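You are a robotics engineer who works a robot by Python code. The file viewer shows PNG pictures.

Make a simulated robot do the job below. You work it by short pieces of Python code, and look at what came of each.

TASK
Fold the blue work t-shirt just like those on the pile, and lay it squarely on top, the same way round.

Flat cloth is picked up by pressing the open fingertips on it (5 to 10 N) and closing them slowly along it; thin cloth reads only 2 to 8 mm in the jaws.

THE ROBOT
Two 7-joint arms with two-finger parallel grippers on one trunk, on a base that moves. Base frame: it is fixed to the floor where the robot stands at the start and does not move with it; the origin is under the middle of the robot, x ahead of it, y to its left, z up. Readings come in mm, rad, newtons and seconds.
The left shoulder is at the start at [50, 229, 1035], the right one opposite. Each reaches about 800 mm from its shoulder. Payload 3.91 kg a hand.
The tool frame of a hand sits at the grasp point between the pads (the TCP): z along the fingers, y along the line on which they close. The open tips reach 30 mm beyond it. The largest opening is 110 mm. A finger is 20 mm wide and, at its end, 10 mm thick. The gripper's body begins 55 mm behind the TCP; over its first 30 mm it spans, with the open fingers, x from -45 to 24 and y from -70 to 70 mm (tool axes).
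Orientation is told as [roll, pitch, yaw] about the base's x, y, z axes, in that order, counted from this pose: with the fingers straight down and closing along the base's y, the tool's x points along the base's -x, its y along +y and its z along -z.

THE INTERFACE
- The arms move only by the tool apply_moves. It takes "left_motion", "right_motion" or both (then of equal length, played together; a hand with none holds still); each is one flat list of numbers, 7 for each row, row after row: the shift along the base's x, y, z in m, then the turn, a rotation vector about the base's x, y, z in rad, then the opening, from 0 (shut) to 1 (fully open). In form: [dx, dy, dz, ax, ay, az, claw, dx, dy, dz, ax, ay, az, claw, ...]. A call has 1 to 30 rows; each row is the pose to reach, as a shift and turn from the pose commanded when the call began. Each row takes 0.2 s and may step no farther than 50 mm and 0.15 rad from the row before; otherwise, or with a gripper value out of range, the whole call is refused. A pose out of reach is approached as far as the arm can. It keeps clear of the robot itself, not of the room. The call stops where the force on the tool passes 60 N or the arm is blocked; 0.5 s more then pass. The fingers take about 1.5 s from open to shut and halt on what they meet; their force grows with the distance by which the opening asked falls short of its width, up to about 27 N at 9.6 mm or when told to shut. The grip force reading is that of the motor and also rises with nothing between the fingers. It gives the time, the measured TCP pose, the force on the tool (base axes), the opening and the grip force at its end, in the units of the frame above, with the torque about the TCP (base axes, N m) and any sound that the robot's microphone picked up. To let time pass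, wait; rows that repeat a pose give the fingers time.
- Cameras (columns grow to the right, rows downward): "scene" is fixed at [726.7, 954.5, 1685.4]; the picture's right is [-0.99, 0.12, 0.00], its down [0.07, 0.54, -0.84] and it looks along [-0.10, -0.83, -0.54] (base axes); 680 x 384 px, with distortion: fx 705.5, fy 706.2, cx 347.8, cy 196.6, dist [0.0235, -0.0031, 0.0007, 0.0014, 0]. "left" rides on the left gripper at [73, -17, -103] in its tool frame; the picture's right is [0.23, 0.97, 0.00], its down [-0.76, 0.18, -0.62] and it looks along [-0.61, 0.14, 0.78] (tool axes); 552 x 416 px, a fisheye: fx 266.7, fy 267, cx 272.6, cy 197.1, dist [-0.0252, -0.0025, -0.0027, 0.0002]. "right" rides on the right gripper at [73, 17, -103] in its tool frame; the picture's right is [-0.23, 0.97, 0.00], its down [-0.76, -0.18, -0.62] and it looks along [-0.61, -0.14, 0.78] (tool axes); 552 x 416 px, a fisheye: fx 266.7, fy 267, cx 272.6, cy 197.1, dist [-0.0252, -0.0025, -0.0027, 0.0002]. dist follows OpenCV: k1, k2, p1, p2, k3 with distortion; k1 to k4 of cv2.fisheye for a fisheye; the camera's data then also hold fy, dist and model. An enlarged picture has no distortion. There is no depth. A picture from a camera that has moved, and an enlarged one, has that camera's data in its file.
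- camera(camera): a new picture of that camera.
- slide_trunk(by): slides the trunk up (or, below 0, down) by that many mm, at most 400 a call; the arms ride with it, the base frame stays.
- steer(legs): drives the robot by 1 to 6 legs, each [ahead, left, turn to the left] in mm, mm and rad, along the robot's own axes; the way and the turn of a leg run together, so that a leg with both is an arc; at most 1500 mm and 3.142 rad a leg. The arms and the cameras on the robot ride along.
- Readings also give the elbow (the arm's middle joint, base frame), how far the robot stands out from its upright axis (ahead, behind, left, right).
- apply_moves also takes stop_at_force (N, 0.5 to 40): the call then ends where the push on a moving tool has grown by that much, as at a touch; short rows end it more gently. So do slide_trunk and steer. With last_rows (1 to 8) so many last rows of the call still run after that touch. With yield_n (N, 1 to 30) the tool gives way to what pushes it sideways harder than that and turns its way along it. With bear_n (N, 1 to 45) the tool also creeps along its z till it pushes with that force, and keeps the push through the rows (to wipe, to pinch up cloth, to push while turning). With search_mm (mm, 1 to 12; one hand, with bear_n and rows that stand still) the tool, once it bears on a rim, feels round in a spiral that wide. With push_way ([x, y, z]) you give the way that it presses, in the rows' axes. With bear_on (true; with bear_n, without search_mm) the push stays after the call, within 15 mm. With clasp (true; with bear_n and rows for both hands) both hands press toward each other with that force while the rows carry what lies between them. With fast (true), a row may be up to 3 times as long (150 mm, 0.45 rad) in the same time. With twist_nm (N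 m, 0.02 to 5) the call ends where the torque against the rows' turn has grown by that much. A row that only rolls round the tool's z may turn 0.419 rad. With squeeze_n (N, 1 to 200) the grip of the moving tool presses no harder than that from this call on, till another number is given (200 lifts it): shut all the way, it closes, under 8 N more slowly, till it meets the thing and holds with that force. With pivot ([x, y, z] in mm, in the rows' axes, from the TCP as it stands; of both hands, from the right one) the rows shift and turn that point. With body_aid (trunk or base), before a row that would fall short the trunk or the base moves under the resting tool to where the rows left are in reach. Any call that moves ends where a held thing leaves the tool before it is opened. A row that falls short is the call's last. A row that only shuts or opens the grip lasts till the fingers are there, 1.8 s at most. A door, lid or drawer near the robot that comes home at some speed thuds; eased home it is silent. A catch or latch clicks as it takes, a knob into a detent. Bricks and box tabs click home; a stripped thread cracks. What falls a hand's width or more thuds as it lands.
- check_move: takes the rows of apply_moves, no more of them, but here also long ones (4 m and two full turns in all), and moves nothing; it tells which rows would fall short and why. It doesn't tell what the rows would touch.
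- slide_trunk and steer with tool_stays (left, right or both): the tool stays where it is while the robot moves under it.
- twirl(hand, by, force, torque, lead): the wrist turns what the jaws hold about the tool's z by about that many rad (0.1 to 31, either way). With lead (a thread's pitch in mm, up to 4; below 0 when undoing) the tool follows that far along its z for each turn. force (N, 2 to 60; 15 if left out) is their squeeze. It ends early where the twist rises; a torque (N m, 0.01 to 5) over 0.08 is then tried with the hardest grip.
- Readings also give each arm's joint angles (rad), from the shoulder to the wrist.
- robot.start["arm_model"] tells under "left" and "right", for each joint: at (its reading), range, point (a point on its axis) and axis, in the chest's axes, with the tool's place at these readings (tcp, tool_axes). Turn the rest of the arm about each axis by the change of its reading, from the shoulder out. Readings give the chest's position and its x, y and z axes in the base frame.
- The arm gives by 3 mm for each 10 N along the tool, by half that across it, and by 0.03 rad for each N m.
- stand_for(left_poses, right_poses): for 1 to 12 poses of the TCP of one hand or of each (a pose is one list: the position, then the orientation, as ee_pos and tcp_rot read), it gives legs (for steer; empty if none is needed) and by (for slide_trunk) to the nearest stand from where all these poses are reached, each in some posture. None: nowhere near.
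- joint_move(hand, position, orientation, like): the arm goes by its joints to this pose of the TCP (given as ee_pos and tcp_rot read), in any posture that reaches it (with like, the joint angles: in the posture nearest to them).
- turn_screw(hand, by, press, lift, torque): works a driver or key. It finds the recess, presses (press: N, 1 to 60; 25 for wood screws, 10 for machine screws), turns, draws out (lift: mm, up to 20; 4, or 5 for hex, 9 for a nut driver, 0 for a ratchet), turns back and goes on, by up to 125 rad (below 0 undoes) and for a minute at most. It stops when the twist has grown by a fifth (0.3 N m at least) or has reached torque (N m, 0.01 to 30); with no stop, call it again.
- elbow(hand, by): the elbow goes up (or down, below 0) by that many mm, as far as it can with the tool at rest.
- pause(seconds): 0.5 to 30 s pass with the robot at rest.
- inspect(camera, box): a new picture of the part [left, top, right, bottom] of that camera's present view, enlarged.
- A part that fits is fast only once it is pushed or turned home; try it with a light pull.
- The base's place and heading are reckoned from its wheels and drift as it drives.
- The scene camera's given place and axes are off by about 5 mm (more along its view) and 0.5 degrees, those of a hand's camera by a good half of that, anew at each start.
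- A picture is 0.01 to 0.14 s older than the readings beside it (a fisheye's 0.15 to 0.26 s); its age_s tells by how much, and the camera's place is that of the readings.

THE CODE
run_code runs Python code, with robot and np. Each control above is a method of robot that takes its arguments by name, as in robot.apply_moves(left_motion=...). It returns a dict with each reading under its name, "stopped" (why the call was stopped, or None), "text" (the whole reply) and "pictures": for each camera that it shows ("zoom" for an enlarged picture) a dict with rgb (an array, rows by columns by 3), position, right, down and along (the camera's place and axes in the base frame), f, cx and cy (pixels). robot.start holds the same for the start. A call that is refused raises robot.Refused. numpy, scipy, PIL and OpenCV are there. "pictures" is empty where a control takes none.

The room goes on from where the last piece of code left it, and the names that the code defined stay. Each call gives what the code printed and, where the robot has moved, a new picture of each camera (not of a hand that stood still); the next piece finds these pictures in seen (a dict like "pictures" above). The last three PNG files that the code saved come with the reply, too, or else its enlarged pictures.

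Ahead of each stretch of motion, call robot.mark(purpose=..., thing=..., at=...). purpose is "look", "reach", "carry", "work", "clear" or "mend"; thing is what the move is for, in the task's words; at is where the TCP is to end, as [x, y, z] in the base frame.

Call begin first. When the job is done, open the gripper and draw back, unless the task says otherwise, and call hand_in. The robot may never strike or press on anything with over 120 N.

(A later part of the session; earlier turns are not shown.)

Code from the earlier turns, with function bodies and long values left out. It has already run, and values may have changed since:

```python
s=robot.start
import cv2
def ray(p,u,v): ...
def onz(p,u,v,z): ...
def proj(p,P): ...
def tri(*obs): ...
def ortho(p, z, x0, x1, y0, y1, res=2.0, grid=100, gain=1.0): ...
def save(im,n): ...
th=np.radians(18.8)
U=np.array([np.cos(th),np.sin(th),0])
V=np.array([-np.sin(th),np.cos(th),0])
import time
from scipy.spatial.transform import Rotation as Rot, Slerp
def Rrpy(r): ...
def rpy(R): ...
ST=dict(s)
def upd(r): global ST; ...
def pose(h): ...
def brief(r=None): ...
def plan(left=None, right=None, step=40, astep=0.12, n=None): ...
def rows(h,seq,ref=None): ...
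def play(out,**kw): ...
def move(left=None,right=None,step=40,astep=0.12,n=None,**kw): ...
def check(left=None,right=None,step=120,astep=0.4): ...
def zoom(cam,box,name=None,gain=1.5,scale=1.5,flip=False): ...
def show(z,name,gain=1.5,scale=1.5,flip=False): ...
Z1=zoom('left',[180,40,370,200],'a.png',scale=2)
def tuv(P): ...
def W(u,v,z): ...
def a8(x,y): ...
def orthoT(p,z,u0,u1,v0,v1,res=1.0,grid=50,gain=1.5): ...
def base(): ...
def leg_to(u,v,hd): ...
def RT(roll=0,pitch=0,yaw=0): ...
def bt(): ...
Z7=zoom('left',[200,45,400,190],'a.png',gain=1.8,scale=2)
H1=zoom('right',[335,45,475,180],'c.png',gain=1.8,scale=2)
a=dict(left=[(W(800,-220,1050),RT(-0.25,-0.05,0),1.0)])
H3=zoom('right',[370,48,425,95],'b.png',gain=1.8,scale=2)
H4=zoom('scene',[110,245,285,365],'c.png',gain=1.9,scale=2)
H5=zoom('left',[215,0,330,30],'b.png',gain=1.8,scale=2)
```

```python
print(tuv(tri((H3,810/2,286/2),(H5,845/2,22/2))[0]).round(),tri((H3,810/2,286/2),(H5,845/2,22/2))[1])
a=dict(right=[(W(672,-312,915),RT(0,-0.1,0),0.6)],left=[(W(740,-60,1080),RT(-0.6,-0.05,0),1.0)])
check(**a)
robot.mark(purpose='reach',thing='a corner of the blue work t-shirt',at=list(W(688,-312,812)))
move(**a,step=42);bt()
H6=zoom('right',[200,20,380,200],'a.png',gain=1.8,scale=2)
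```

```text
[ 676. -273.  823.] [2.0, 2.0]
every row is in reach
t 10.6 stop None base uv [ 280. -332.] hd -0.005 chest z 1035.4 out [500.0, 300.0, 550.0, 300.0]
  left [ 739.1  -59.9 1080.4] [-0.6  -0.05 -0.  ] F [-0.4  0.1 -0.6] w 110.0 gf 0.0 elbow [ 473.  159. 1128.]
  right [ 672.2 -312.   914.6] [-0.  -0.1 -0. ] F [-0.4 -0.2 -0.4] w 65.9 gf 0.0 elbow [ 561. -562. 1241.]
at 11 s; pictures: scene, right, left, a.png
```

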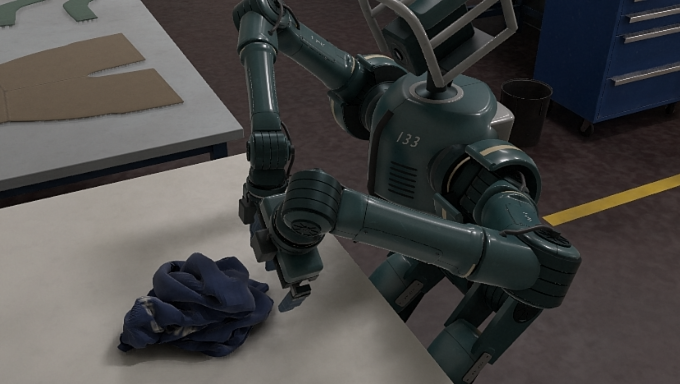

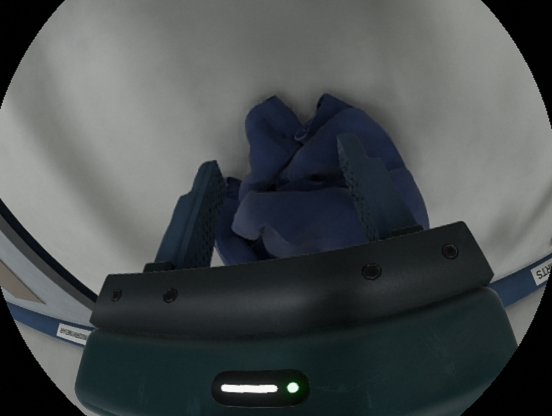

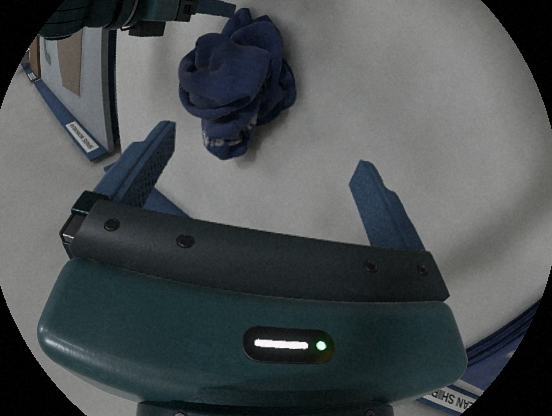

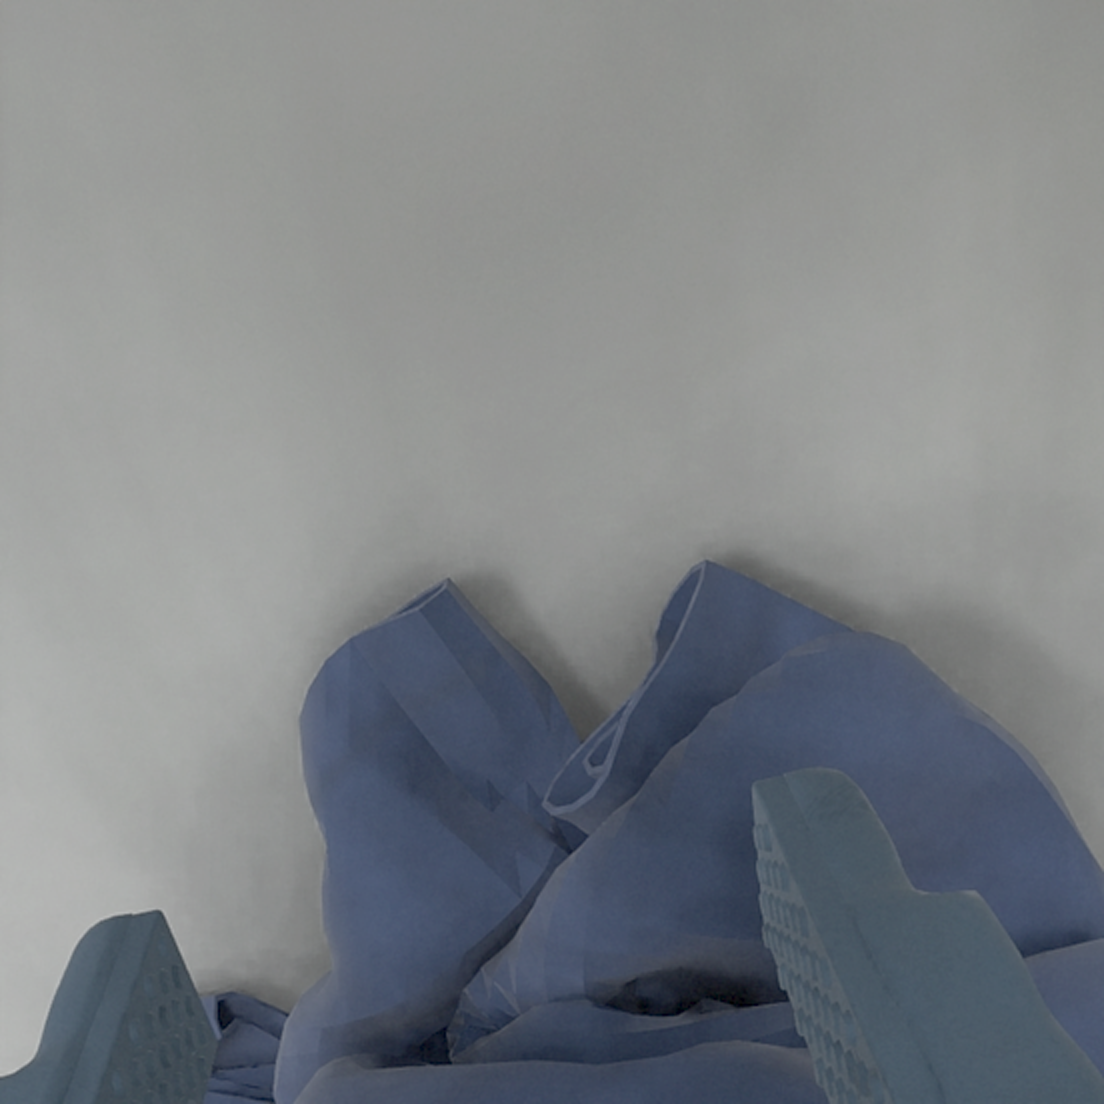

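```python
for q0,q1 in [((448,579),(468,323)),((706,561),(810,286)),((544,804),(533,659)),((301,720),(167,615)),((353,636),(318,407))]:
    X,e=tri((H6,q0[0]/2,q0[1]/2),(H3,q1[0]/2,q1[1]/2));print(tuv(X).round(),e)
```

```text
[ 670. -306.  811.] [0.9, 0.9]
[ 676. -267.  812.] [0.5, 0.5]
[ 708. -298.  819.] [0.6, 0.6]
[ 694. -338.  801.] [2.7, 2.7]
[ 675. -323.  812.] [0.6, 0.6]
at 11 s; pictures: none, as the robot has not moved
```

```python
move(right=[(W(684,-318,835),RT(0,0,0),0.58)],step=30)
r=move(right=[(W(684,-318,795),RT(0,0,0),0.58)],step=5,stop_at_force=4);bt();print(r['text'][:300])
```

```text
STOP stopped in row 3 (right hand): the force on the tool changed by as much as was asked; the commanded pose now lies on the row's line, as far along as the tool got
t 12.8 stop stopped in row 3 (right hand): the force on the tool changed by as much as was asked; the commanded pose now lies on the row's line, as far along as the tool got base uv [ 280. -332.] hd -0.005 chest z 1035.5 out [500.0, 300.0, 550.0, 300.0]
  left [ 739.5  -60.  1080.4] [-0.6  -0.05  0.  ] F [-0.   0.2 -0.2] w 110.0 gf 0.1 elbow [ 475.  159. 1128.]
  right [ 684.  -317.7  834.1] [ 0.01 -0.    0.  ] F [-0.1  0.   1.5] w 63.0 gf 0.2 elbow [ 597. -554. 1191.]
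clock: 12.8
left_ee_pos: [719.4, 181.5, 1080.4]
left_tcp_rot: [-0.602, -0.049, 0.33]
left_wrist_force: [-0.1, 0.2, -0.2]
left_wrist_torque: [-0.04, -0.02, -0.01]
left_grip_width: 110.0
left_gripper_force: 0.1
left_joint angles: [2.18, 1.061, -1.77, 1.508, -0.785, 1.576, -2.588]
left_elbow: [398.1, 3
at 13 s; pictures: scene, right
```

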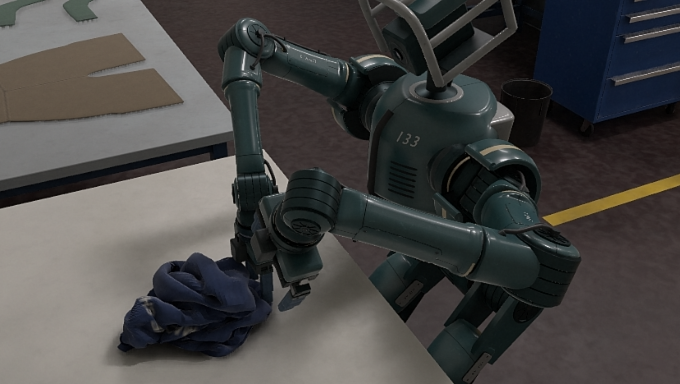

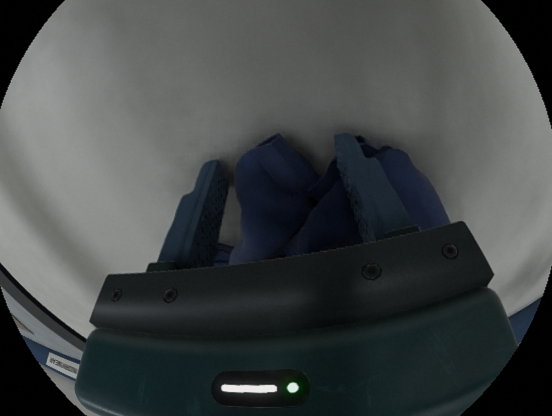

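```python
H7=zoom('right',[190,100,400,260],'a.png',gain=1.9,scale=2)
H8=zoom('scene',[235,255,315,325],'b.png',gain=1.9,scale=1.5)
H9=zoom('left',[200,0,290,40],'c.png',gain=1.9,scale=1.5)
X,e=tri((H6,448/2,579/2),(H3,468/2,323/2));print(proj(H7,X)*2)
```

```text
[487.03005177 354.42893179]
at 13 s; pictures: a.png, b.png, c.png
```

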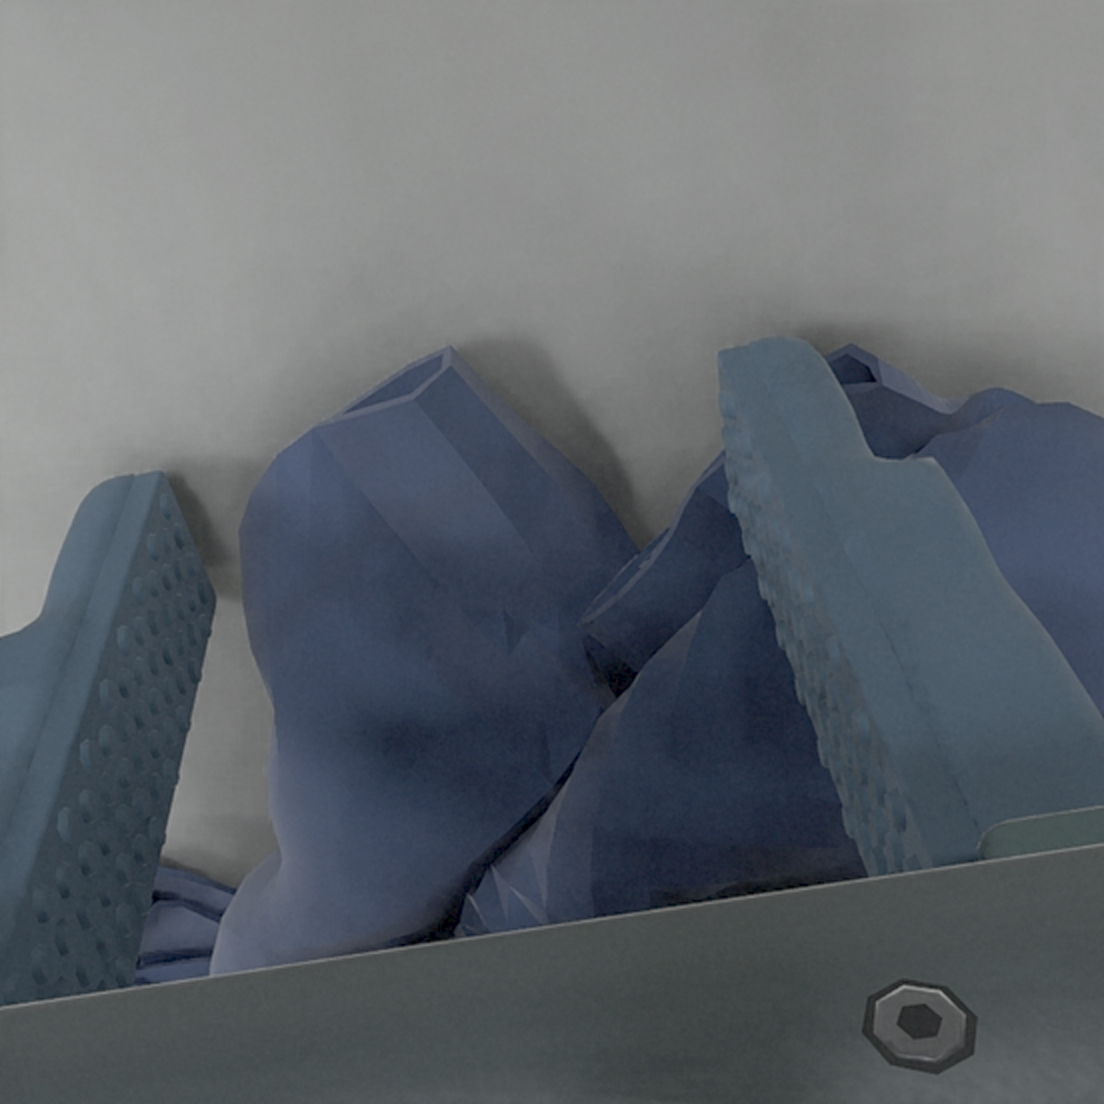

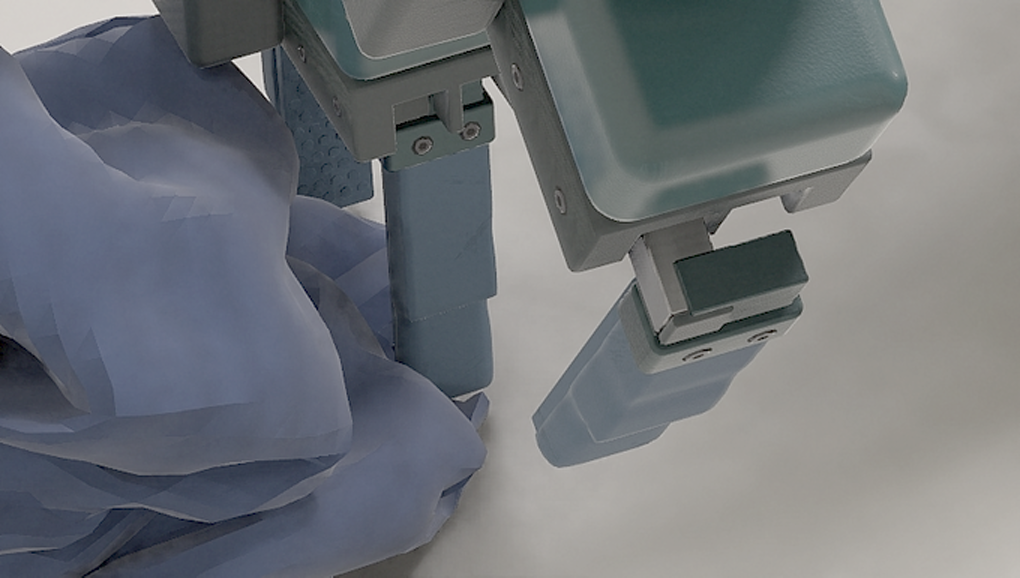

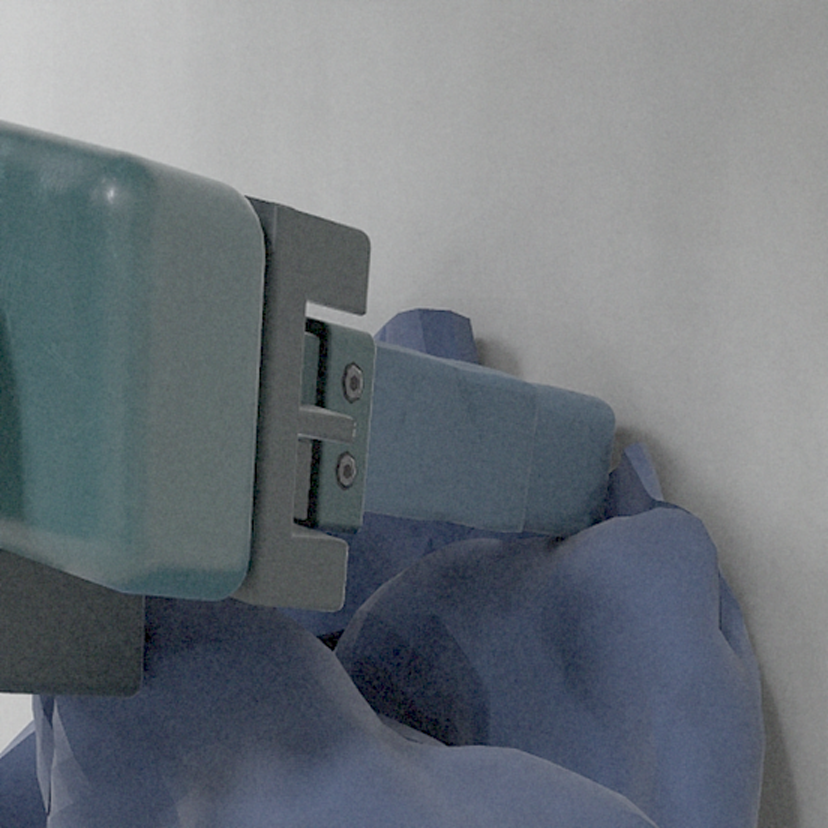

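```python
robot.mark(purpose='mend',thing='a corner of the blue work t-shirt',at=list(W(681,-323,828)))
move(right=[(W(682,-319,853),RT(0,0,0),0.55),(W(681,-323,853),RT(0,0,0),0.47),(W(681,-323,840),RT(0,0,0),0.47)],step=20)
r=move(right=[(W(681,-323,810),RT(0,0,0),0.47)],step=3,stop_at_force=4);bt()
H7=zoom('right',[190,100,400,260],'a.png',gain=1.9,scale=1.5)
```

```text
STOP stopped in row 5 (right hand): the force on the tool changed by as much as was asked; the commanded pose now lies on the row's line, as far along as the tool got
t 15.4 stop stopped in row 5 (right hand): the force on the tool changed by as much as was asked; the commanded pose now lies on the row's line, as far along as the tool got base uv [ 280. -332.] hd -0.005 chest z 1035.5 out [500.0, 300.0, 550.0, 300.0]
  left [ 739.6  -60.  1080.4] [-0.6  -0.05  0.  ] F [-0.1  0.4 -0.1] w 110.0 gf 0.1 elbow [ 475.  159. 1128.]
  right [ 681.1 -322.6  831.1] [ 0. -0.  0.] F [-0.  -0.1  2.2] w 51.9 gf 0.1 elbow [ 599. -559. 1189.]
at 15 s; pictures: scene, right, a.png
```

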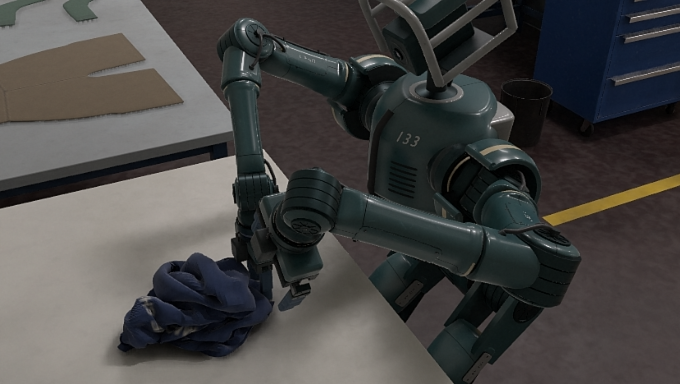

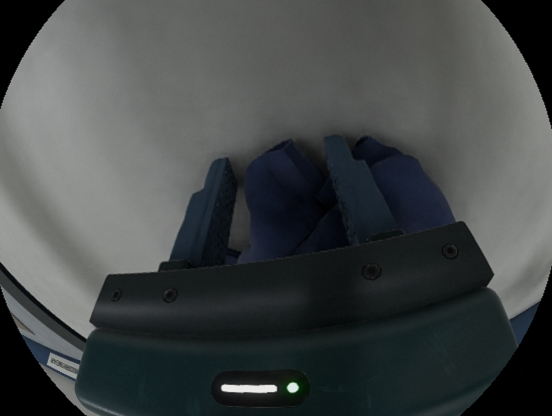

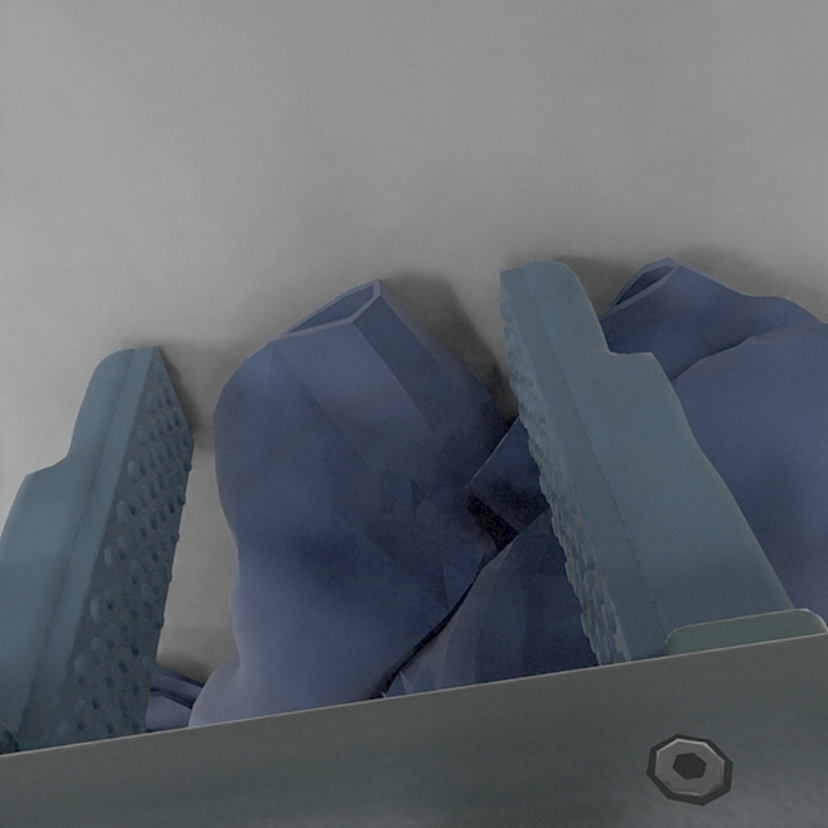

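```python
robot.mark(purpose='reach',thing='a corner of the blue work t-shirt',at=list(W(681,-323,831)))
r=move(right=[(W(681,-324,831),None,0.0)],n=6);bt()
H7=zoom('right',[190,100,400,260],'a.png',gain=1.9,scale=1.5)
```

```text
t 27.1 stop None base uv [ 280. -332.] hd -0.005 chest z 1035.6 out [500.0, 300.0, 550.0, 300.0]
  left [ 739.8  -60.1 1080.4] [-0.6  -0.05  0.  ] F [0.  0.4 0.1] w 110.0 gf 0.0 elbow [ 475.  159. 1128.]
  right [ 680.3 -324.6  830.9] [-0.01  0.    0.  ] F [ 0.2 -0.2  0. ] w 5.5 gf 4.6 elbow [ 599. -559. 1189.]
at 27 s; pictures: scene, right, a.png
```

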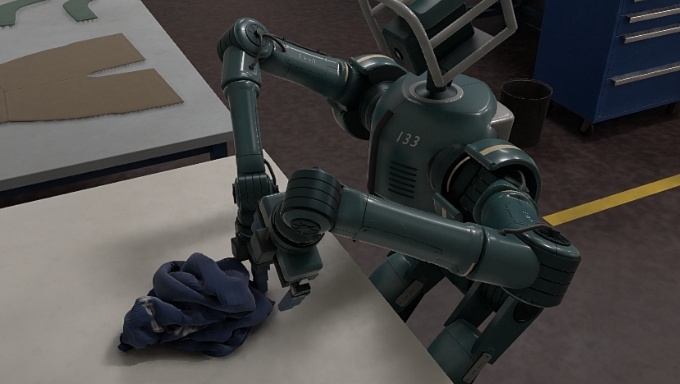

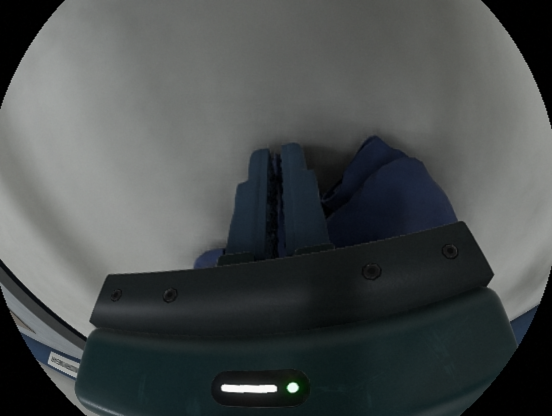

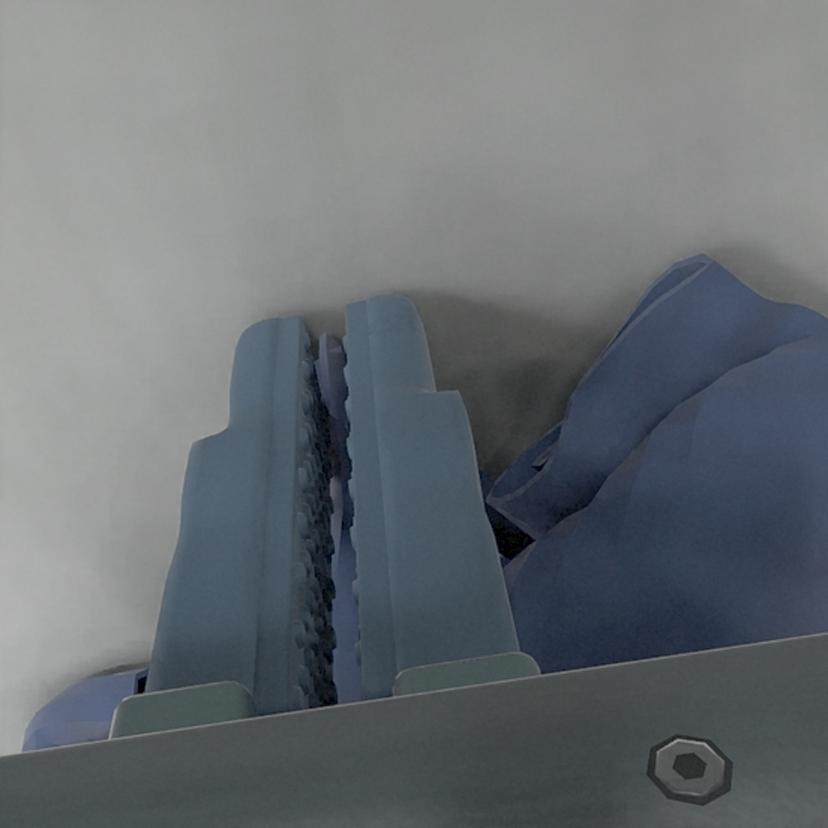

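```python
robot.mark(purpose='work',thing='lift the blue work t-shirt to shake it out',at=list(W(760,-420,1800)))
r=upd(robot.slide_trunk(by=240));bt()
a=dict(right=[(W(730,-370,1350),RT(0,-0.7,0),0),(W(760,-420,1800),RT(0,-1.65,0.15),0)],left=[(W(660,-10,1380),RT(-0.35,-0.5,-0.5),1),(W(590,20,1420),RT(0,-1.1,-1.15),1)])
check(**a)
```

```text
t 30.6 stop None base uv [ 280. -332.] hd -0.005 chest z 1275.0 out [500.0, 300.0, 550.0, 300.0]
  left [ 739.9  -60.2 1319.8] [-0.6  -0.05  0.  ] F [-0.1  0.3 -0.4] w 110.0 gf 0.0 elbow [ 474.  158. 1368.]
  right [ 680.5 -324.6 1070.3] [-0.01  0.    0.  ] F [ 0.   0.1 -0.7] w 5.2 gf 4.7 elbow [ 599. -559. 1429.]
left hand would fall short: row 5, 6, 7 (row 5: joint 6, 7 at its end (1 is at the shoulder); short by 5.0 mm and 0.035 rad; another posture of the arm reaches the last pose; with body_aid the robot looks for a place from which the rows are in reach)
at 31 s; pictures: scene, right, left
```

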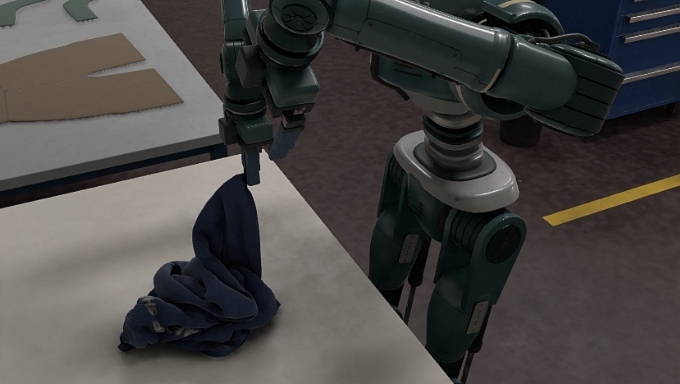

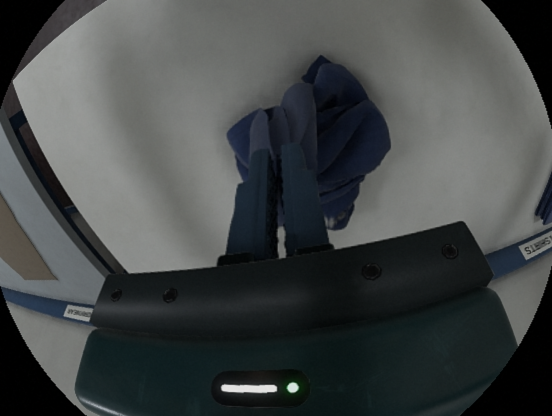

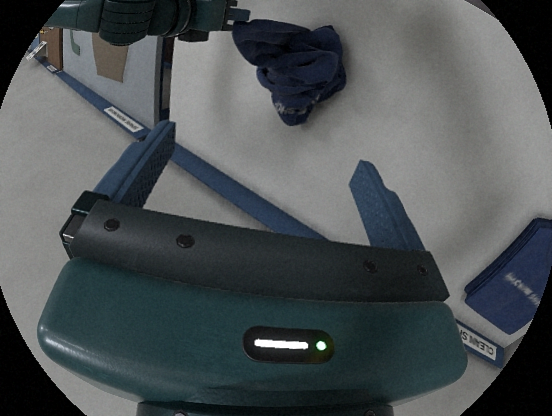

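```python
def Rdir(z,y):
    # tool z and (approx) tool y in table axes -> base rotation
    M=np.stack([U,V,[0,0,1.]],1);z=M@np.array(z,float);z/=np.linalg.norm(z);y=M@np.array(y,float);y-=z*(y@z);y/=np.linalg.norm(y)
    return np.stack([np.cross(y,z),y,z],1)
AM=s['arm_model']
def fk(h,q,full=False):
    m=AM[h];T=np.eye(4);pts=[];axs=[]
    for i in range(7):
        a=np.array(m['axis'][i]);p=np.array(m['point'][i]);a=a/np.linalg.norm(a)
        pts.append(T[:3,:3]@p+T[:3,3]);axs.append(T[:3,:3]@a)
        R=Rot.from_rotvec(a*(q[i]-m['at'][i])).as_matrix();A=np.eye(4);A[:3,:3]=R;A[:3,3]=p-R@p;T=T@A
    p=T[:3,:3]@np.array(m['tcp'])+T[:3,3];R=T[:3,:3]@np.array(m['tool_axes']).T
    return (p,R,np.array(pts),np.array(axs)) if full else (p,R)
def chest(): return np.array(ST['chest position'],float),np.array(ST['chest axes'],float).T
def chest_at(u,v,hd,z): return W(u,v,z),Rot.from_euler('z',hd+th).as_matrix()
def ik(h,p,R,q0,ch=None,it=60):
    c,C=ch or chest();p=C.T@(p-c);R=C.T@R;q=np.array(q0,float);lim=np.array(AM[h]['range'])
    for i in range(it):
        pp,RR,pts,axs=fk(h,q,True)
        e=np.r_[(p-pp)/200,Rot.from_matrix(R@RR.T).as_rotvec()]
        if np.linalg.norm(e)<1e-3:break
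        J=np.r_[np.cross(axs,pp-pts).T/200,axs.T]
        w=np.ones(7)
        for k in range(2):
            dq=w*(J.T@np.linalg.solve((J*w)@J.T+0.003*np.eye(6),e))
            w=np.where(((q+dq<lim[:,0]+.03)&(dq<0))|((q+dq>lim[:,1]-.03)&(dq>0)),0.0,w)
        dq*=min(1,0.3/np.abs(dq).max());q=np.clip(q+dq,lim[:,0]+.03,lim[:,1]-.03)
    return q,np.linalg.norm(e[:3])*200,np.linalg.norm(e[3:]),tuv(C@pts[3]+c)
for h in('left','right'):
    c,C=chest();p,R=fk(h,ST[h+'_joint angles']);print(h,ST[h+'_joint angles'],(C@p+c-pose(h)[0]).round(1),Rot.from_matrix(C@R@pose(h)[1].T).magnitude())
RL=Rdir([0.15,-1,-0.1],[0,0,-1])
a=dict(right=[(W(730,-370,1350),RT(0,-0.7,0),0),(W(760,-420,1800),RT(0,-1.65,0.15),0)],left=[(W(680,10,1330),RT(-1.0,0,0.05),1),(W(610,30,1330),RL,1)])
check(**a)
```

```text
left [2.178, 1.061, -1.77, 1.508, -0.785, 1.576, -2.588] [ 0.1  0.5 -0.4] 0.002085850443768036
right [2.129, 0.042, -2.239, 1.74, -1.0, 0.944, -1.843] [-0.1  0.5  0.3] 0.001228074238287323
every row is in reach
at 31 s; pictures: scene
```

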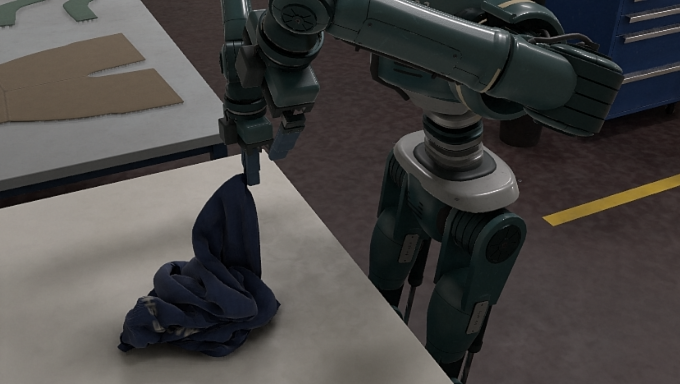

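```python
t0=time.time();move(**a,step=40);bt();print(time.time()-t0)
r=upd(robot.pause(seconds=1.0))
G1=zoom('left',[20,20,540,200],'a.png',gain=1.7,scale=2)
```

```text
t 35.6 stop None base uv [ 280. -332.] hd -0.005 chest z 1275.9 out [510.0, 300.0, 600.0, 330.0]
  left [ 610.    29.7 1330.2] [-1.48 -0.    0.15] F [-0.4  0.9 -0.4] w 110.0 gf 0.0 elbow [ 297.  206. 1252.]
  right [ 760.2 -419.7 1800. ] [ 3.09 -1.5  -2.93] F [ 0.1  1.1 -1.2] w 5.2 gf 5.0 elbow [ 458. -603. 1555.]
26.772470474243164
at 37 s; pictures: scene, right, left, a.png
```

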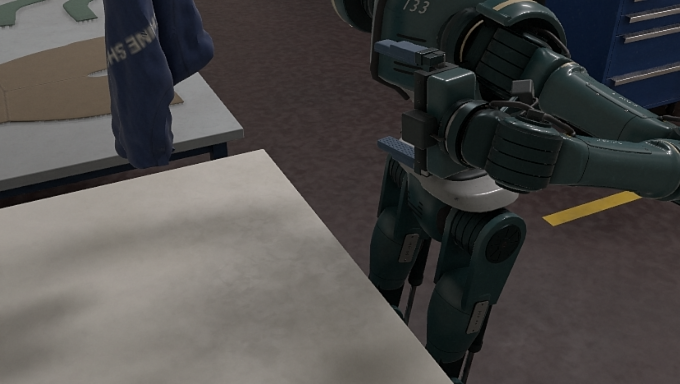

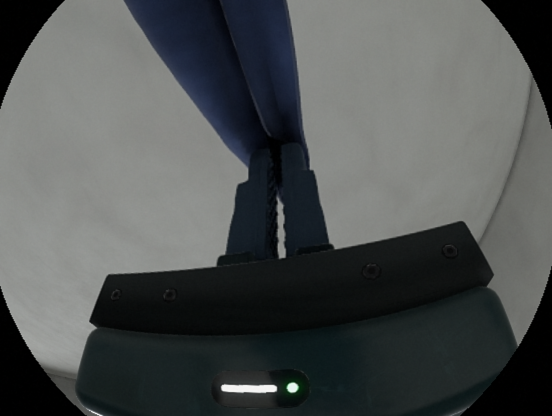

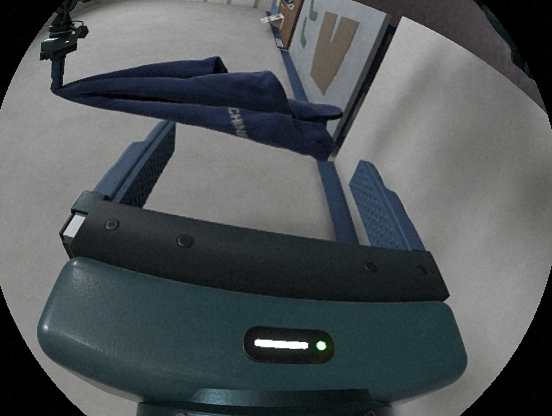

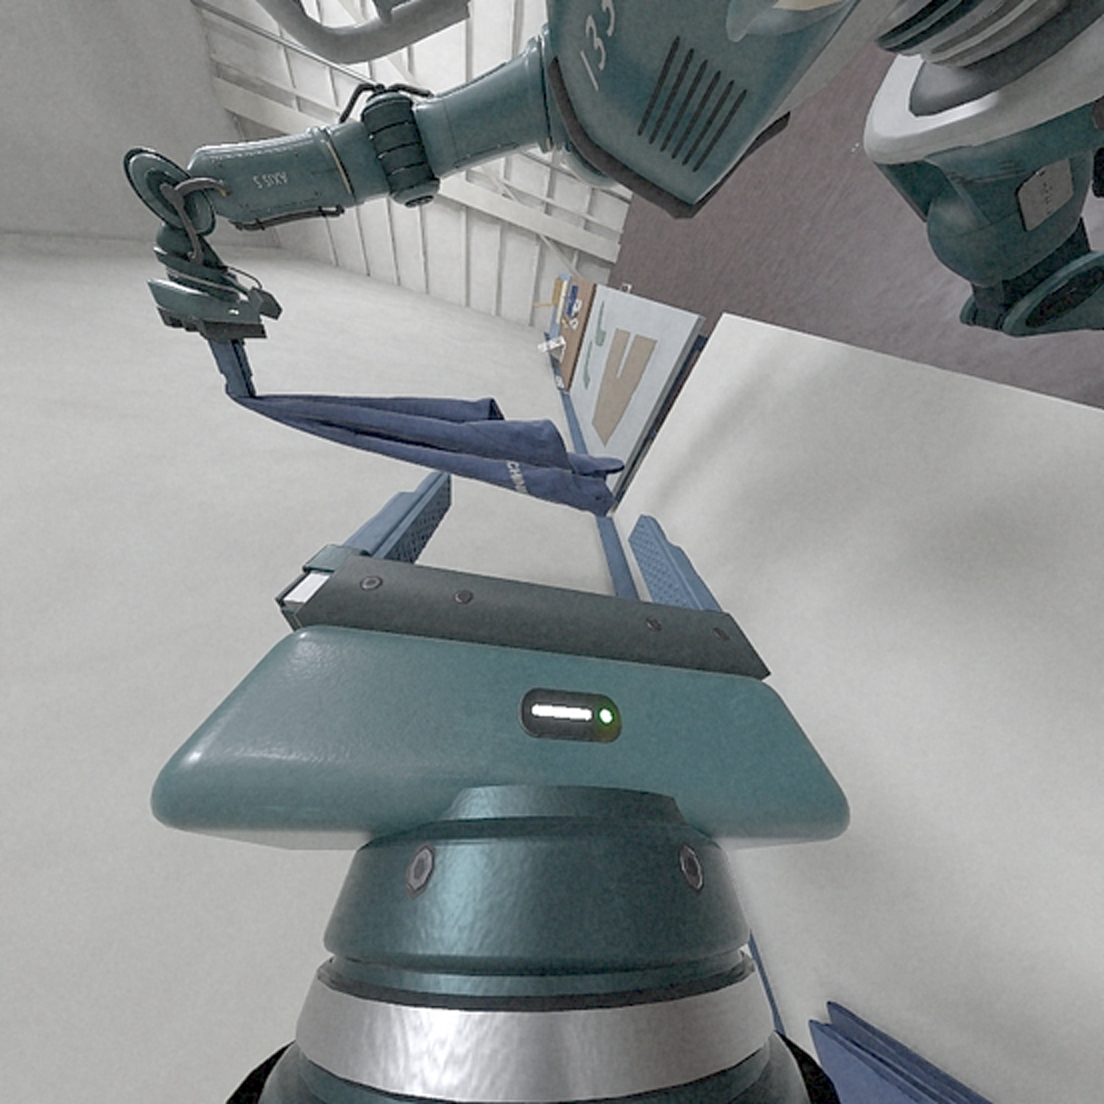

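```python
def vview(ps,center,width,height,res,gain=1.8,up=(0,0,1.),grid=100):
    # virtual upright view on the vertical plane through center facing the camera
    o=np.array(ps[0]['position']);n=center-o;n[2]=0;n/=np.linalg.norm(n);rt=np.cross(n,[0,0,1.])
    a=np.arange(-width/2,width/2,res);b=np.arange(height/2,-height/2,-res)
    B,A=np.meshgrid(b,a,indexing='ij');P=center+A[...,None]*rt+B[...,None]*np.array([0,0,1.])
    im=np.zeros(P.shape,np.uint8)
    for q in ps:
        uv=proj(q,P).astype(np.float32)
        i2=cv2.remap(q['rgb'],uv[...,0],uv[...,1],cv2.INTER_CUBIC)
        ok=(uv[...,0]>1)&(uv[...,1]>1)&(uv[...,0]<q['rgb'].shape[1]-2)&(uv[...,1]<q['rgb'].shape[0]-2)
        im[ok]=i2[ok]
    im=np.ascontiguousarray((255*(im/255.)**(1/gain)).astype(np.uint8))
    for z in np.arange(np.ceil((center[2]-height/2)/grid)*grid,center[2]+height/2,grid):
        r_=int((center[2]+height/2-z)/res);cv2.line(im,(0,r_),(12,r_),(255,0,0),1);cv2.putText(im,str(int(z)),(14,r_+4),0,0.4,(255,30,30),1)
    return im,dict(P=P,o=o)
def vray(vv,x,y):
    d=vv['P'][int(y),int(x)]-vv['o'];return vv['o'],d/np.linalg.norm(d)
def tri2(*rs):
    A=np.zeros((3,3));b=np.zeros(3)
    for o,d in rs:
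        M=np.eye(3)-np.outer(d,d);A+=M;b+=M@o
    X=np.linalg.solve(A,b);return X,[round(float(np.linalg.norm(np.cross(X-o,d))),1) for o,d in rs]
def pr(p,x,y,s=1): return np.array(p['position']),ray(p,x/s,y/s)
def tiles(cam,boxes): return [robot.camera(camera=cam)['pictures'][cam]]+[zoom(cam,b) for b in boxes]
r=upd(robot.pause(seconds=2.0))
T1=tiles('left',[[45,40,145,130],[130,35,230,135],[200,45,290,150],[265,70,350,170]])
im,VV1=vview(T1,W(790,-420,1390),500,900,0.8);save(im,'a.png')
S1=zoom('scene',[70,0,250,180],'b.png',gain=1.9,scale=1.5)
```

```text
at 40 s; pictures: scene, a.png, b.png
```

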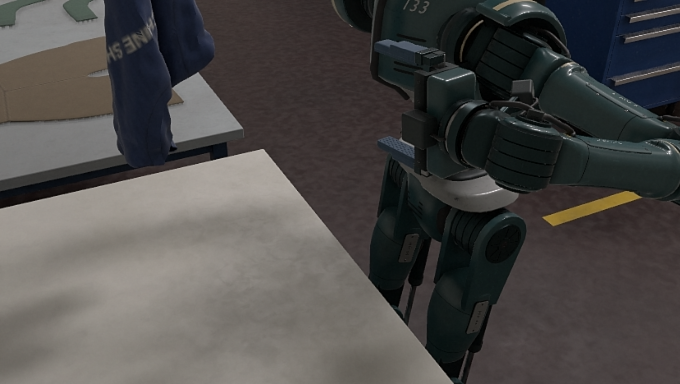

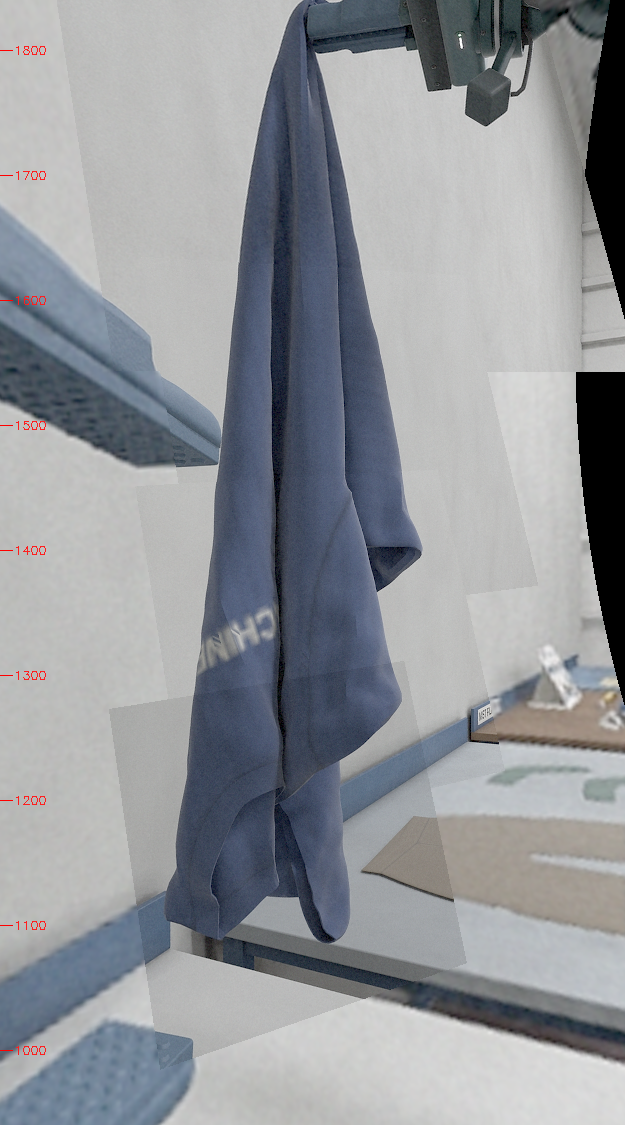

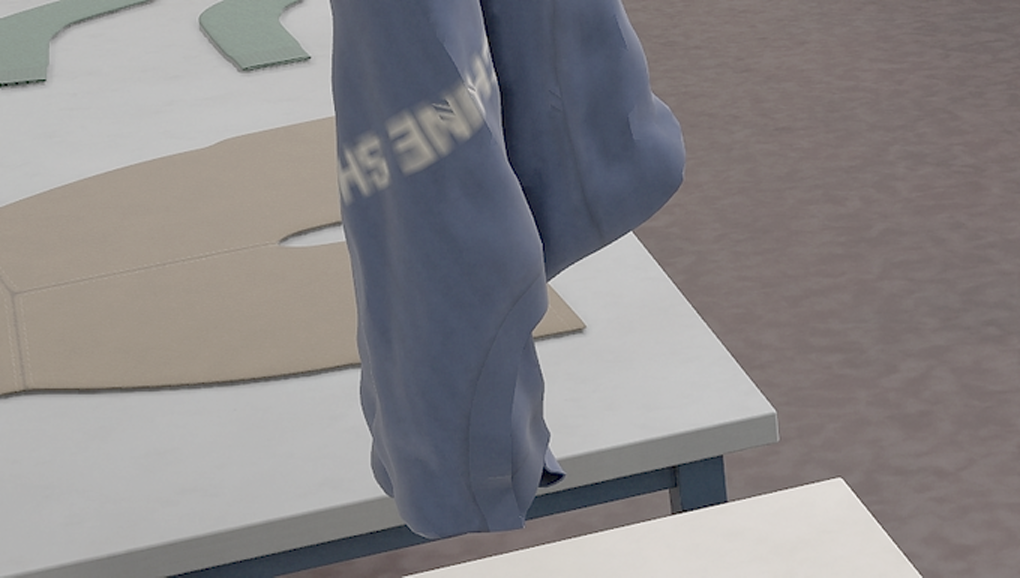

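```python
def Rzx(z,x):
    M=np.stack([U,V,[0,0,1.]],1);z=M@np.array(z,float);z/=np.linalg.norm(z);x=M@np.array(x,float);x-=z*(x@z);x/=np.linalg.norm(x)
    return np.stack([x,np.cross(z,x),z],1)
a=dict(right=[(W(850,-480,1640),RT(0,-1.35,-0.35),0)],left=[(W(650,-170,1270),Rzx([0.5,-0.85,0.05],[0,0,1]),0.7)])
c=check(**a)
if 'every row' in c['text']:
    robot.mark(purpose='reach',thing='the other hem corner of the t-shirt',at=list(W(780,-430,1230)))
    move(**a,step=30,astep=0.11);upd(robot.pause(seconds=1.5));bt()
```

```text
every row is in reach
t 45.0 stop None base uv [ 280. -332.] hd -0.005 chest z 1275.5 out [600.0, 300.0, 600.0, 340.0]
  left [ 649.5 -169.6 1269.9] [ 3.11  1.52 -1.07] F [ 0.3  0.6 -0.5] w 75.8 gf 0.2 elbow [ 343.  209. 1271.]
  right [ 849.8 -480.4 1641. ] [-0.   -1.35 -0.34] F [-0.1  0.9 -1.2] w 5.0 gf 3.5 elbow [ 492. -605. 1536.]
at 45 s; pictures: scene, right, left
```

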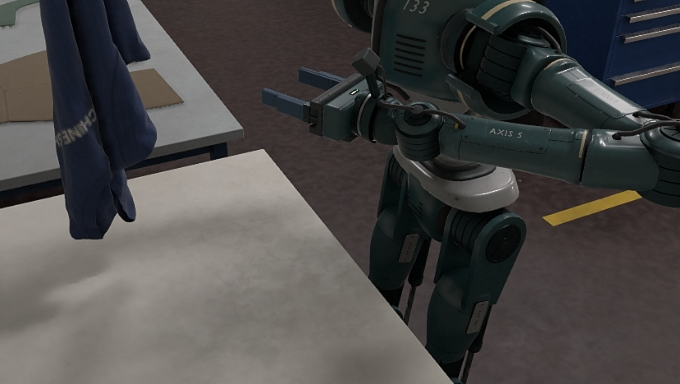

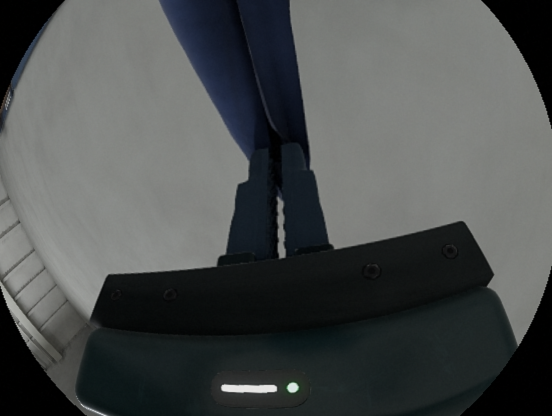

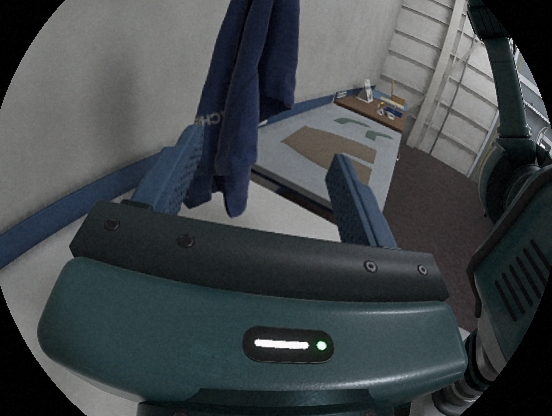

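```python
A1=zoom('left',[200,0,330,130],'a.png',gain=1.9,scale=2)
S1=zoom('scene',[60,0,200,100],'b.png',gain=1.9,scale=1.5)
A2=zoom('left',[170,90,300,225],'c.png',gain=1.9,scale=1.5)
```

```text
at 49 s; pictures: a.png, b.png, c.png
```

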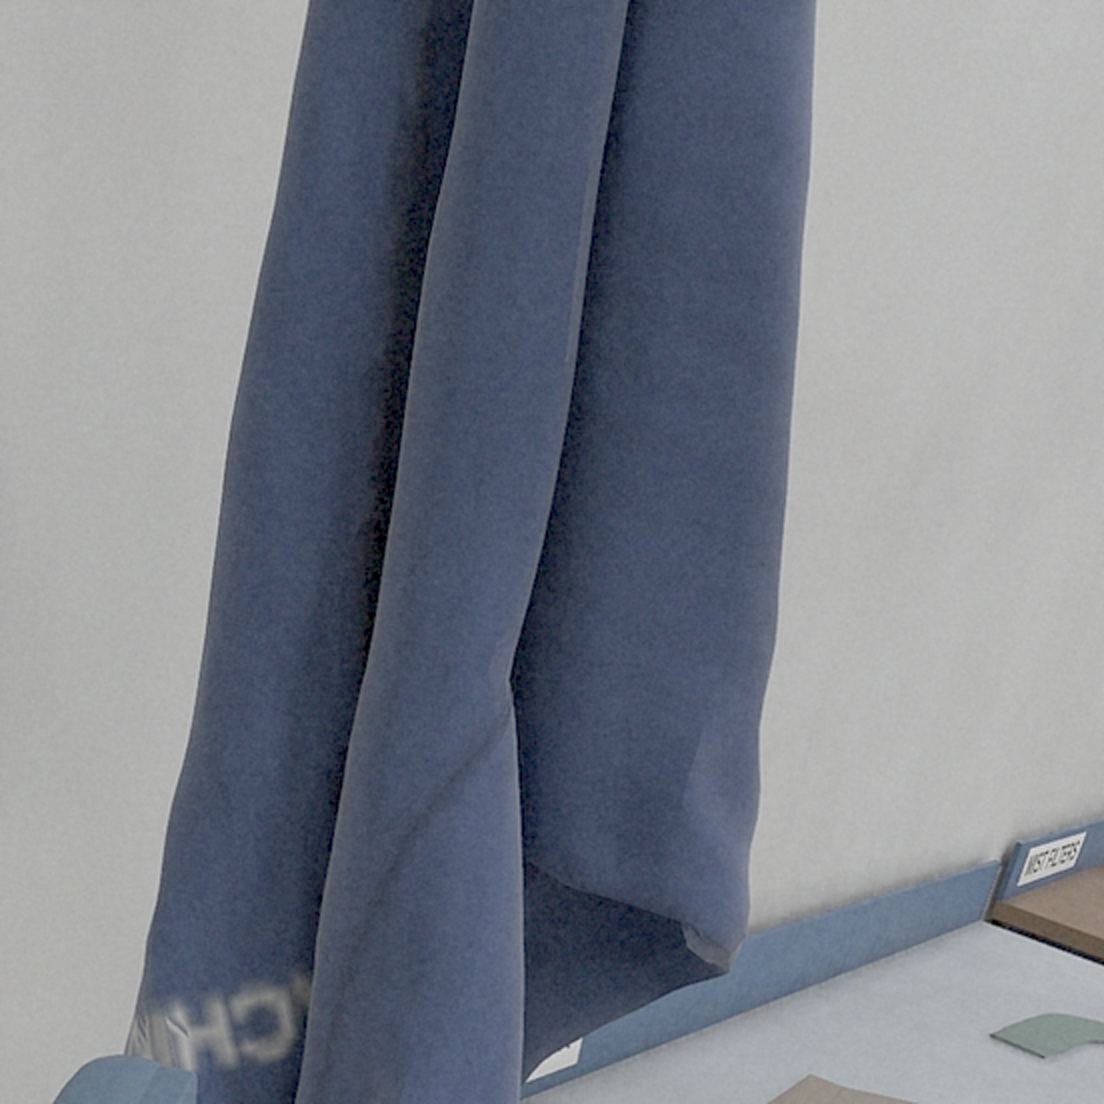

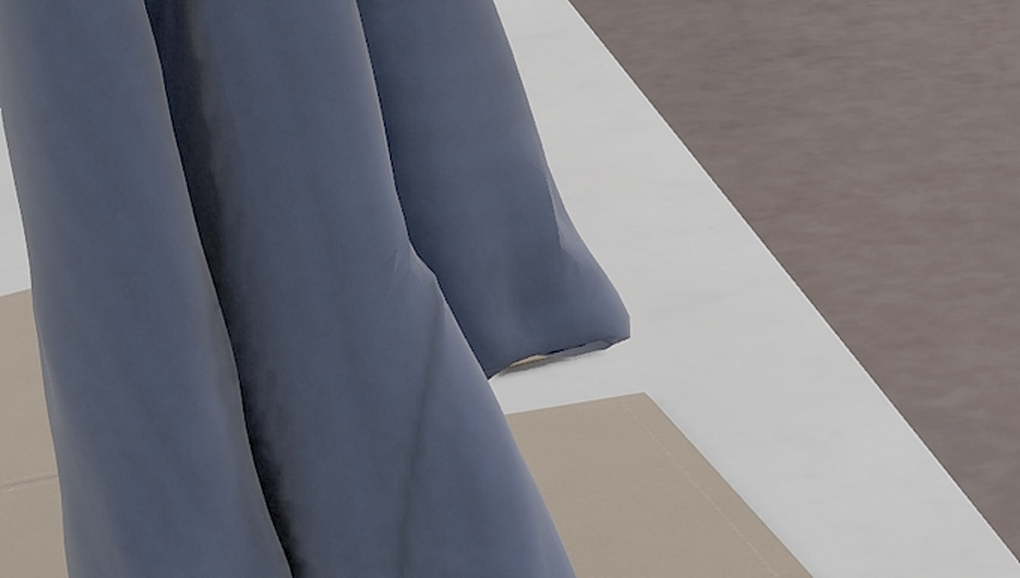

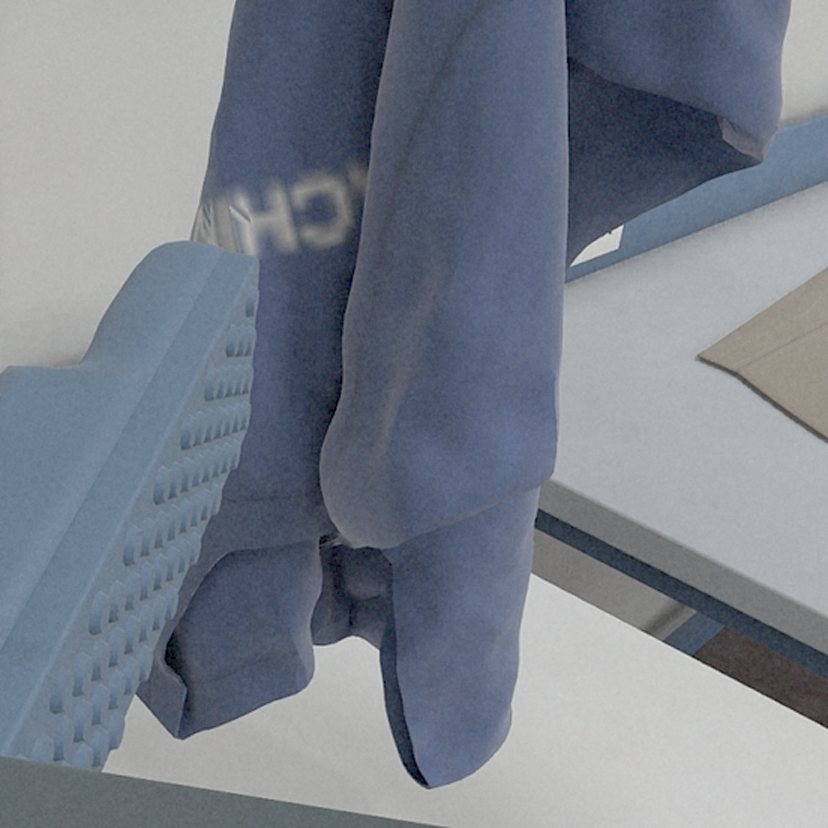

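```python
S2=zoom('scene',[30,90,190,250],'a.png',gain=1.9,scale=1.5)
S3=zoom('scene',[250,50,350,130])
p,R=pose('left');w=ST['left_grip_width']/2
im=cv2.resize(S3['rgb'],None,fx=1.5,fy=1.5).copy()
for sy in(-1,1):
    for sx in(-10,10):
        q=proj(S3,p+R@np.array([sx,sy*w,30]))*1.5;cv2.circle(im,(int(q[0]),int(q[1])),4,(255,0,0),-1);print(sy,sx,q.round())
save((255*(im/255.)**(1/1.6)).astype(np.uint8),'b.png')
for nm,qa,qb in [('cone',(738,960),(629,335)),('armpit',(512,685),(410,243))]:
    X,e=tri((A1,qa[0]/2,qa[1]/2),(S1,qb[0]/1.5,qb[1]/1.5));print(nm,tuv(X).round(),e)
```

```text
-1 -10 [333. 397.]
-1 10 [332. 303.]
1 -10 [568. 262.]
1 10 [569. 171.]
cone [ 796. -540. 1211.] [5.2, 5.2]
armpit [ 861. -484. 1272.] [3.5, 3.5]
at 49 s; pictures: a.png, b.png
```

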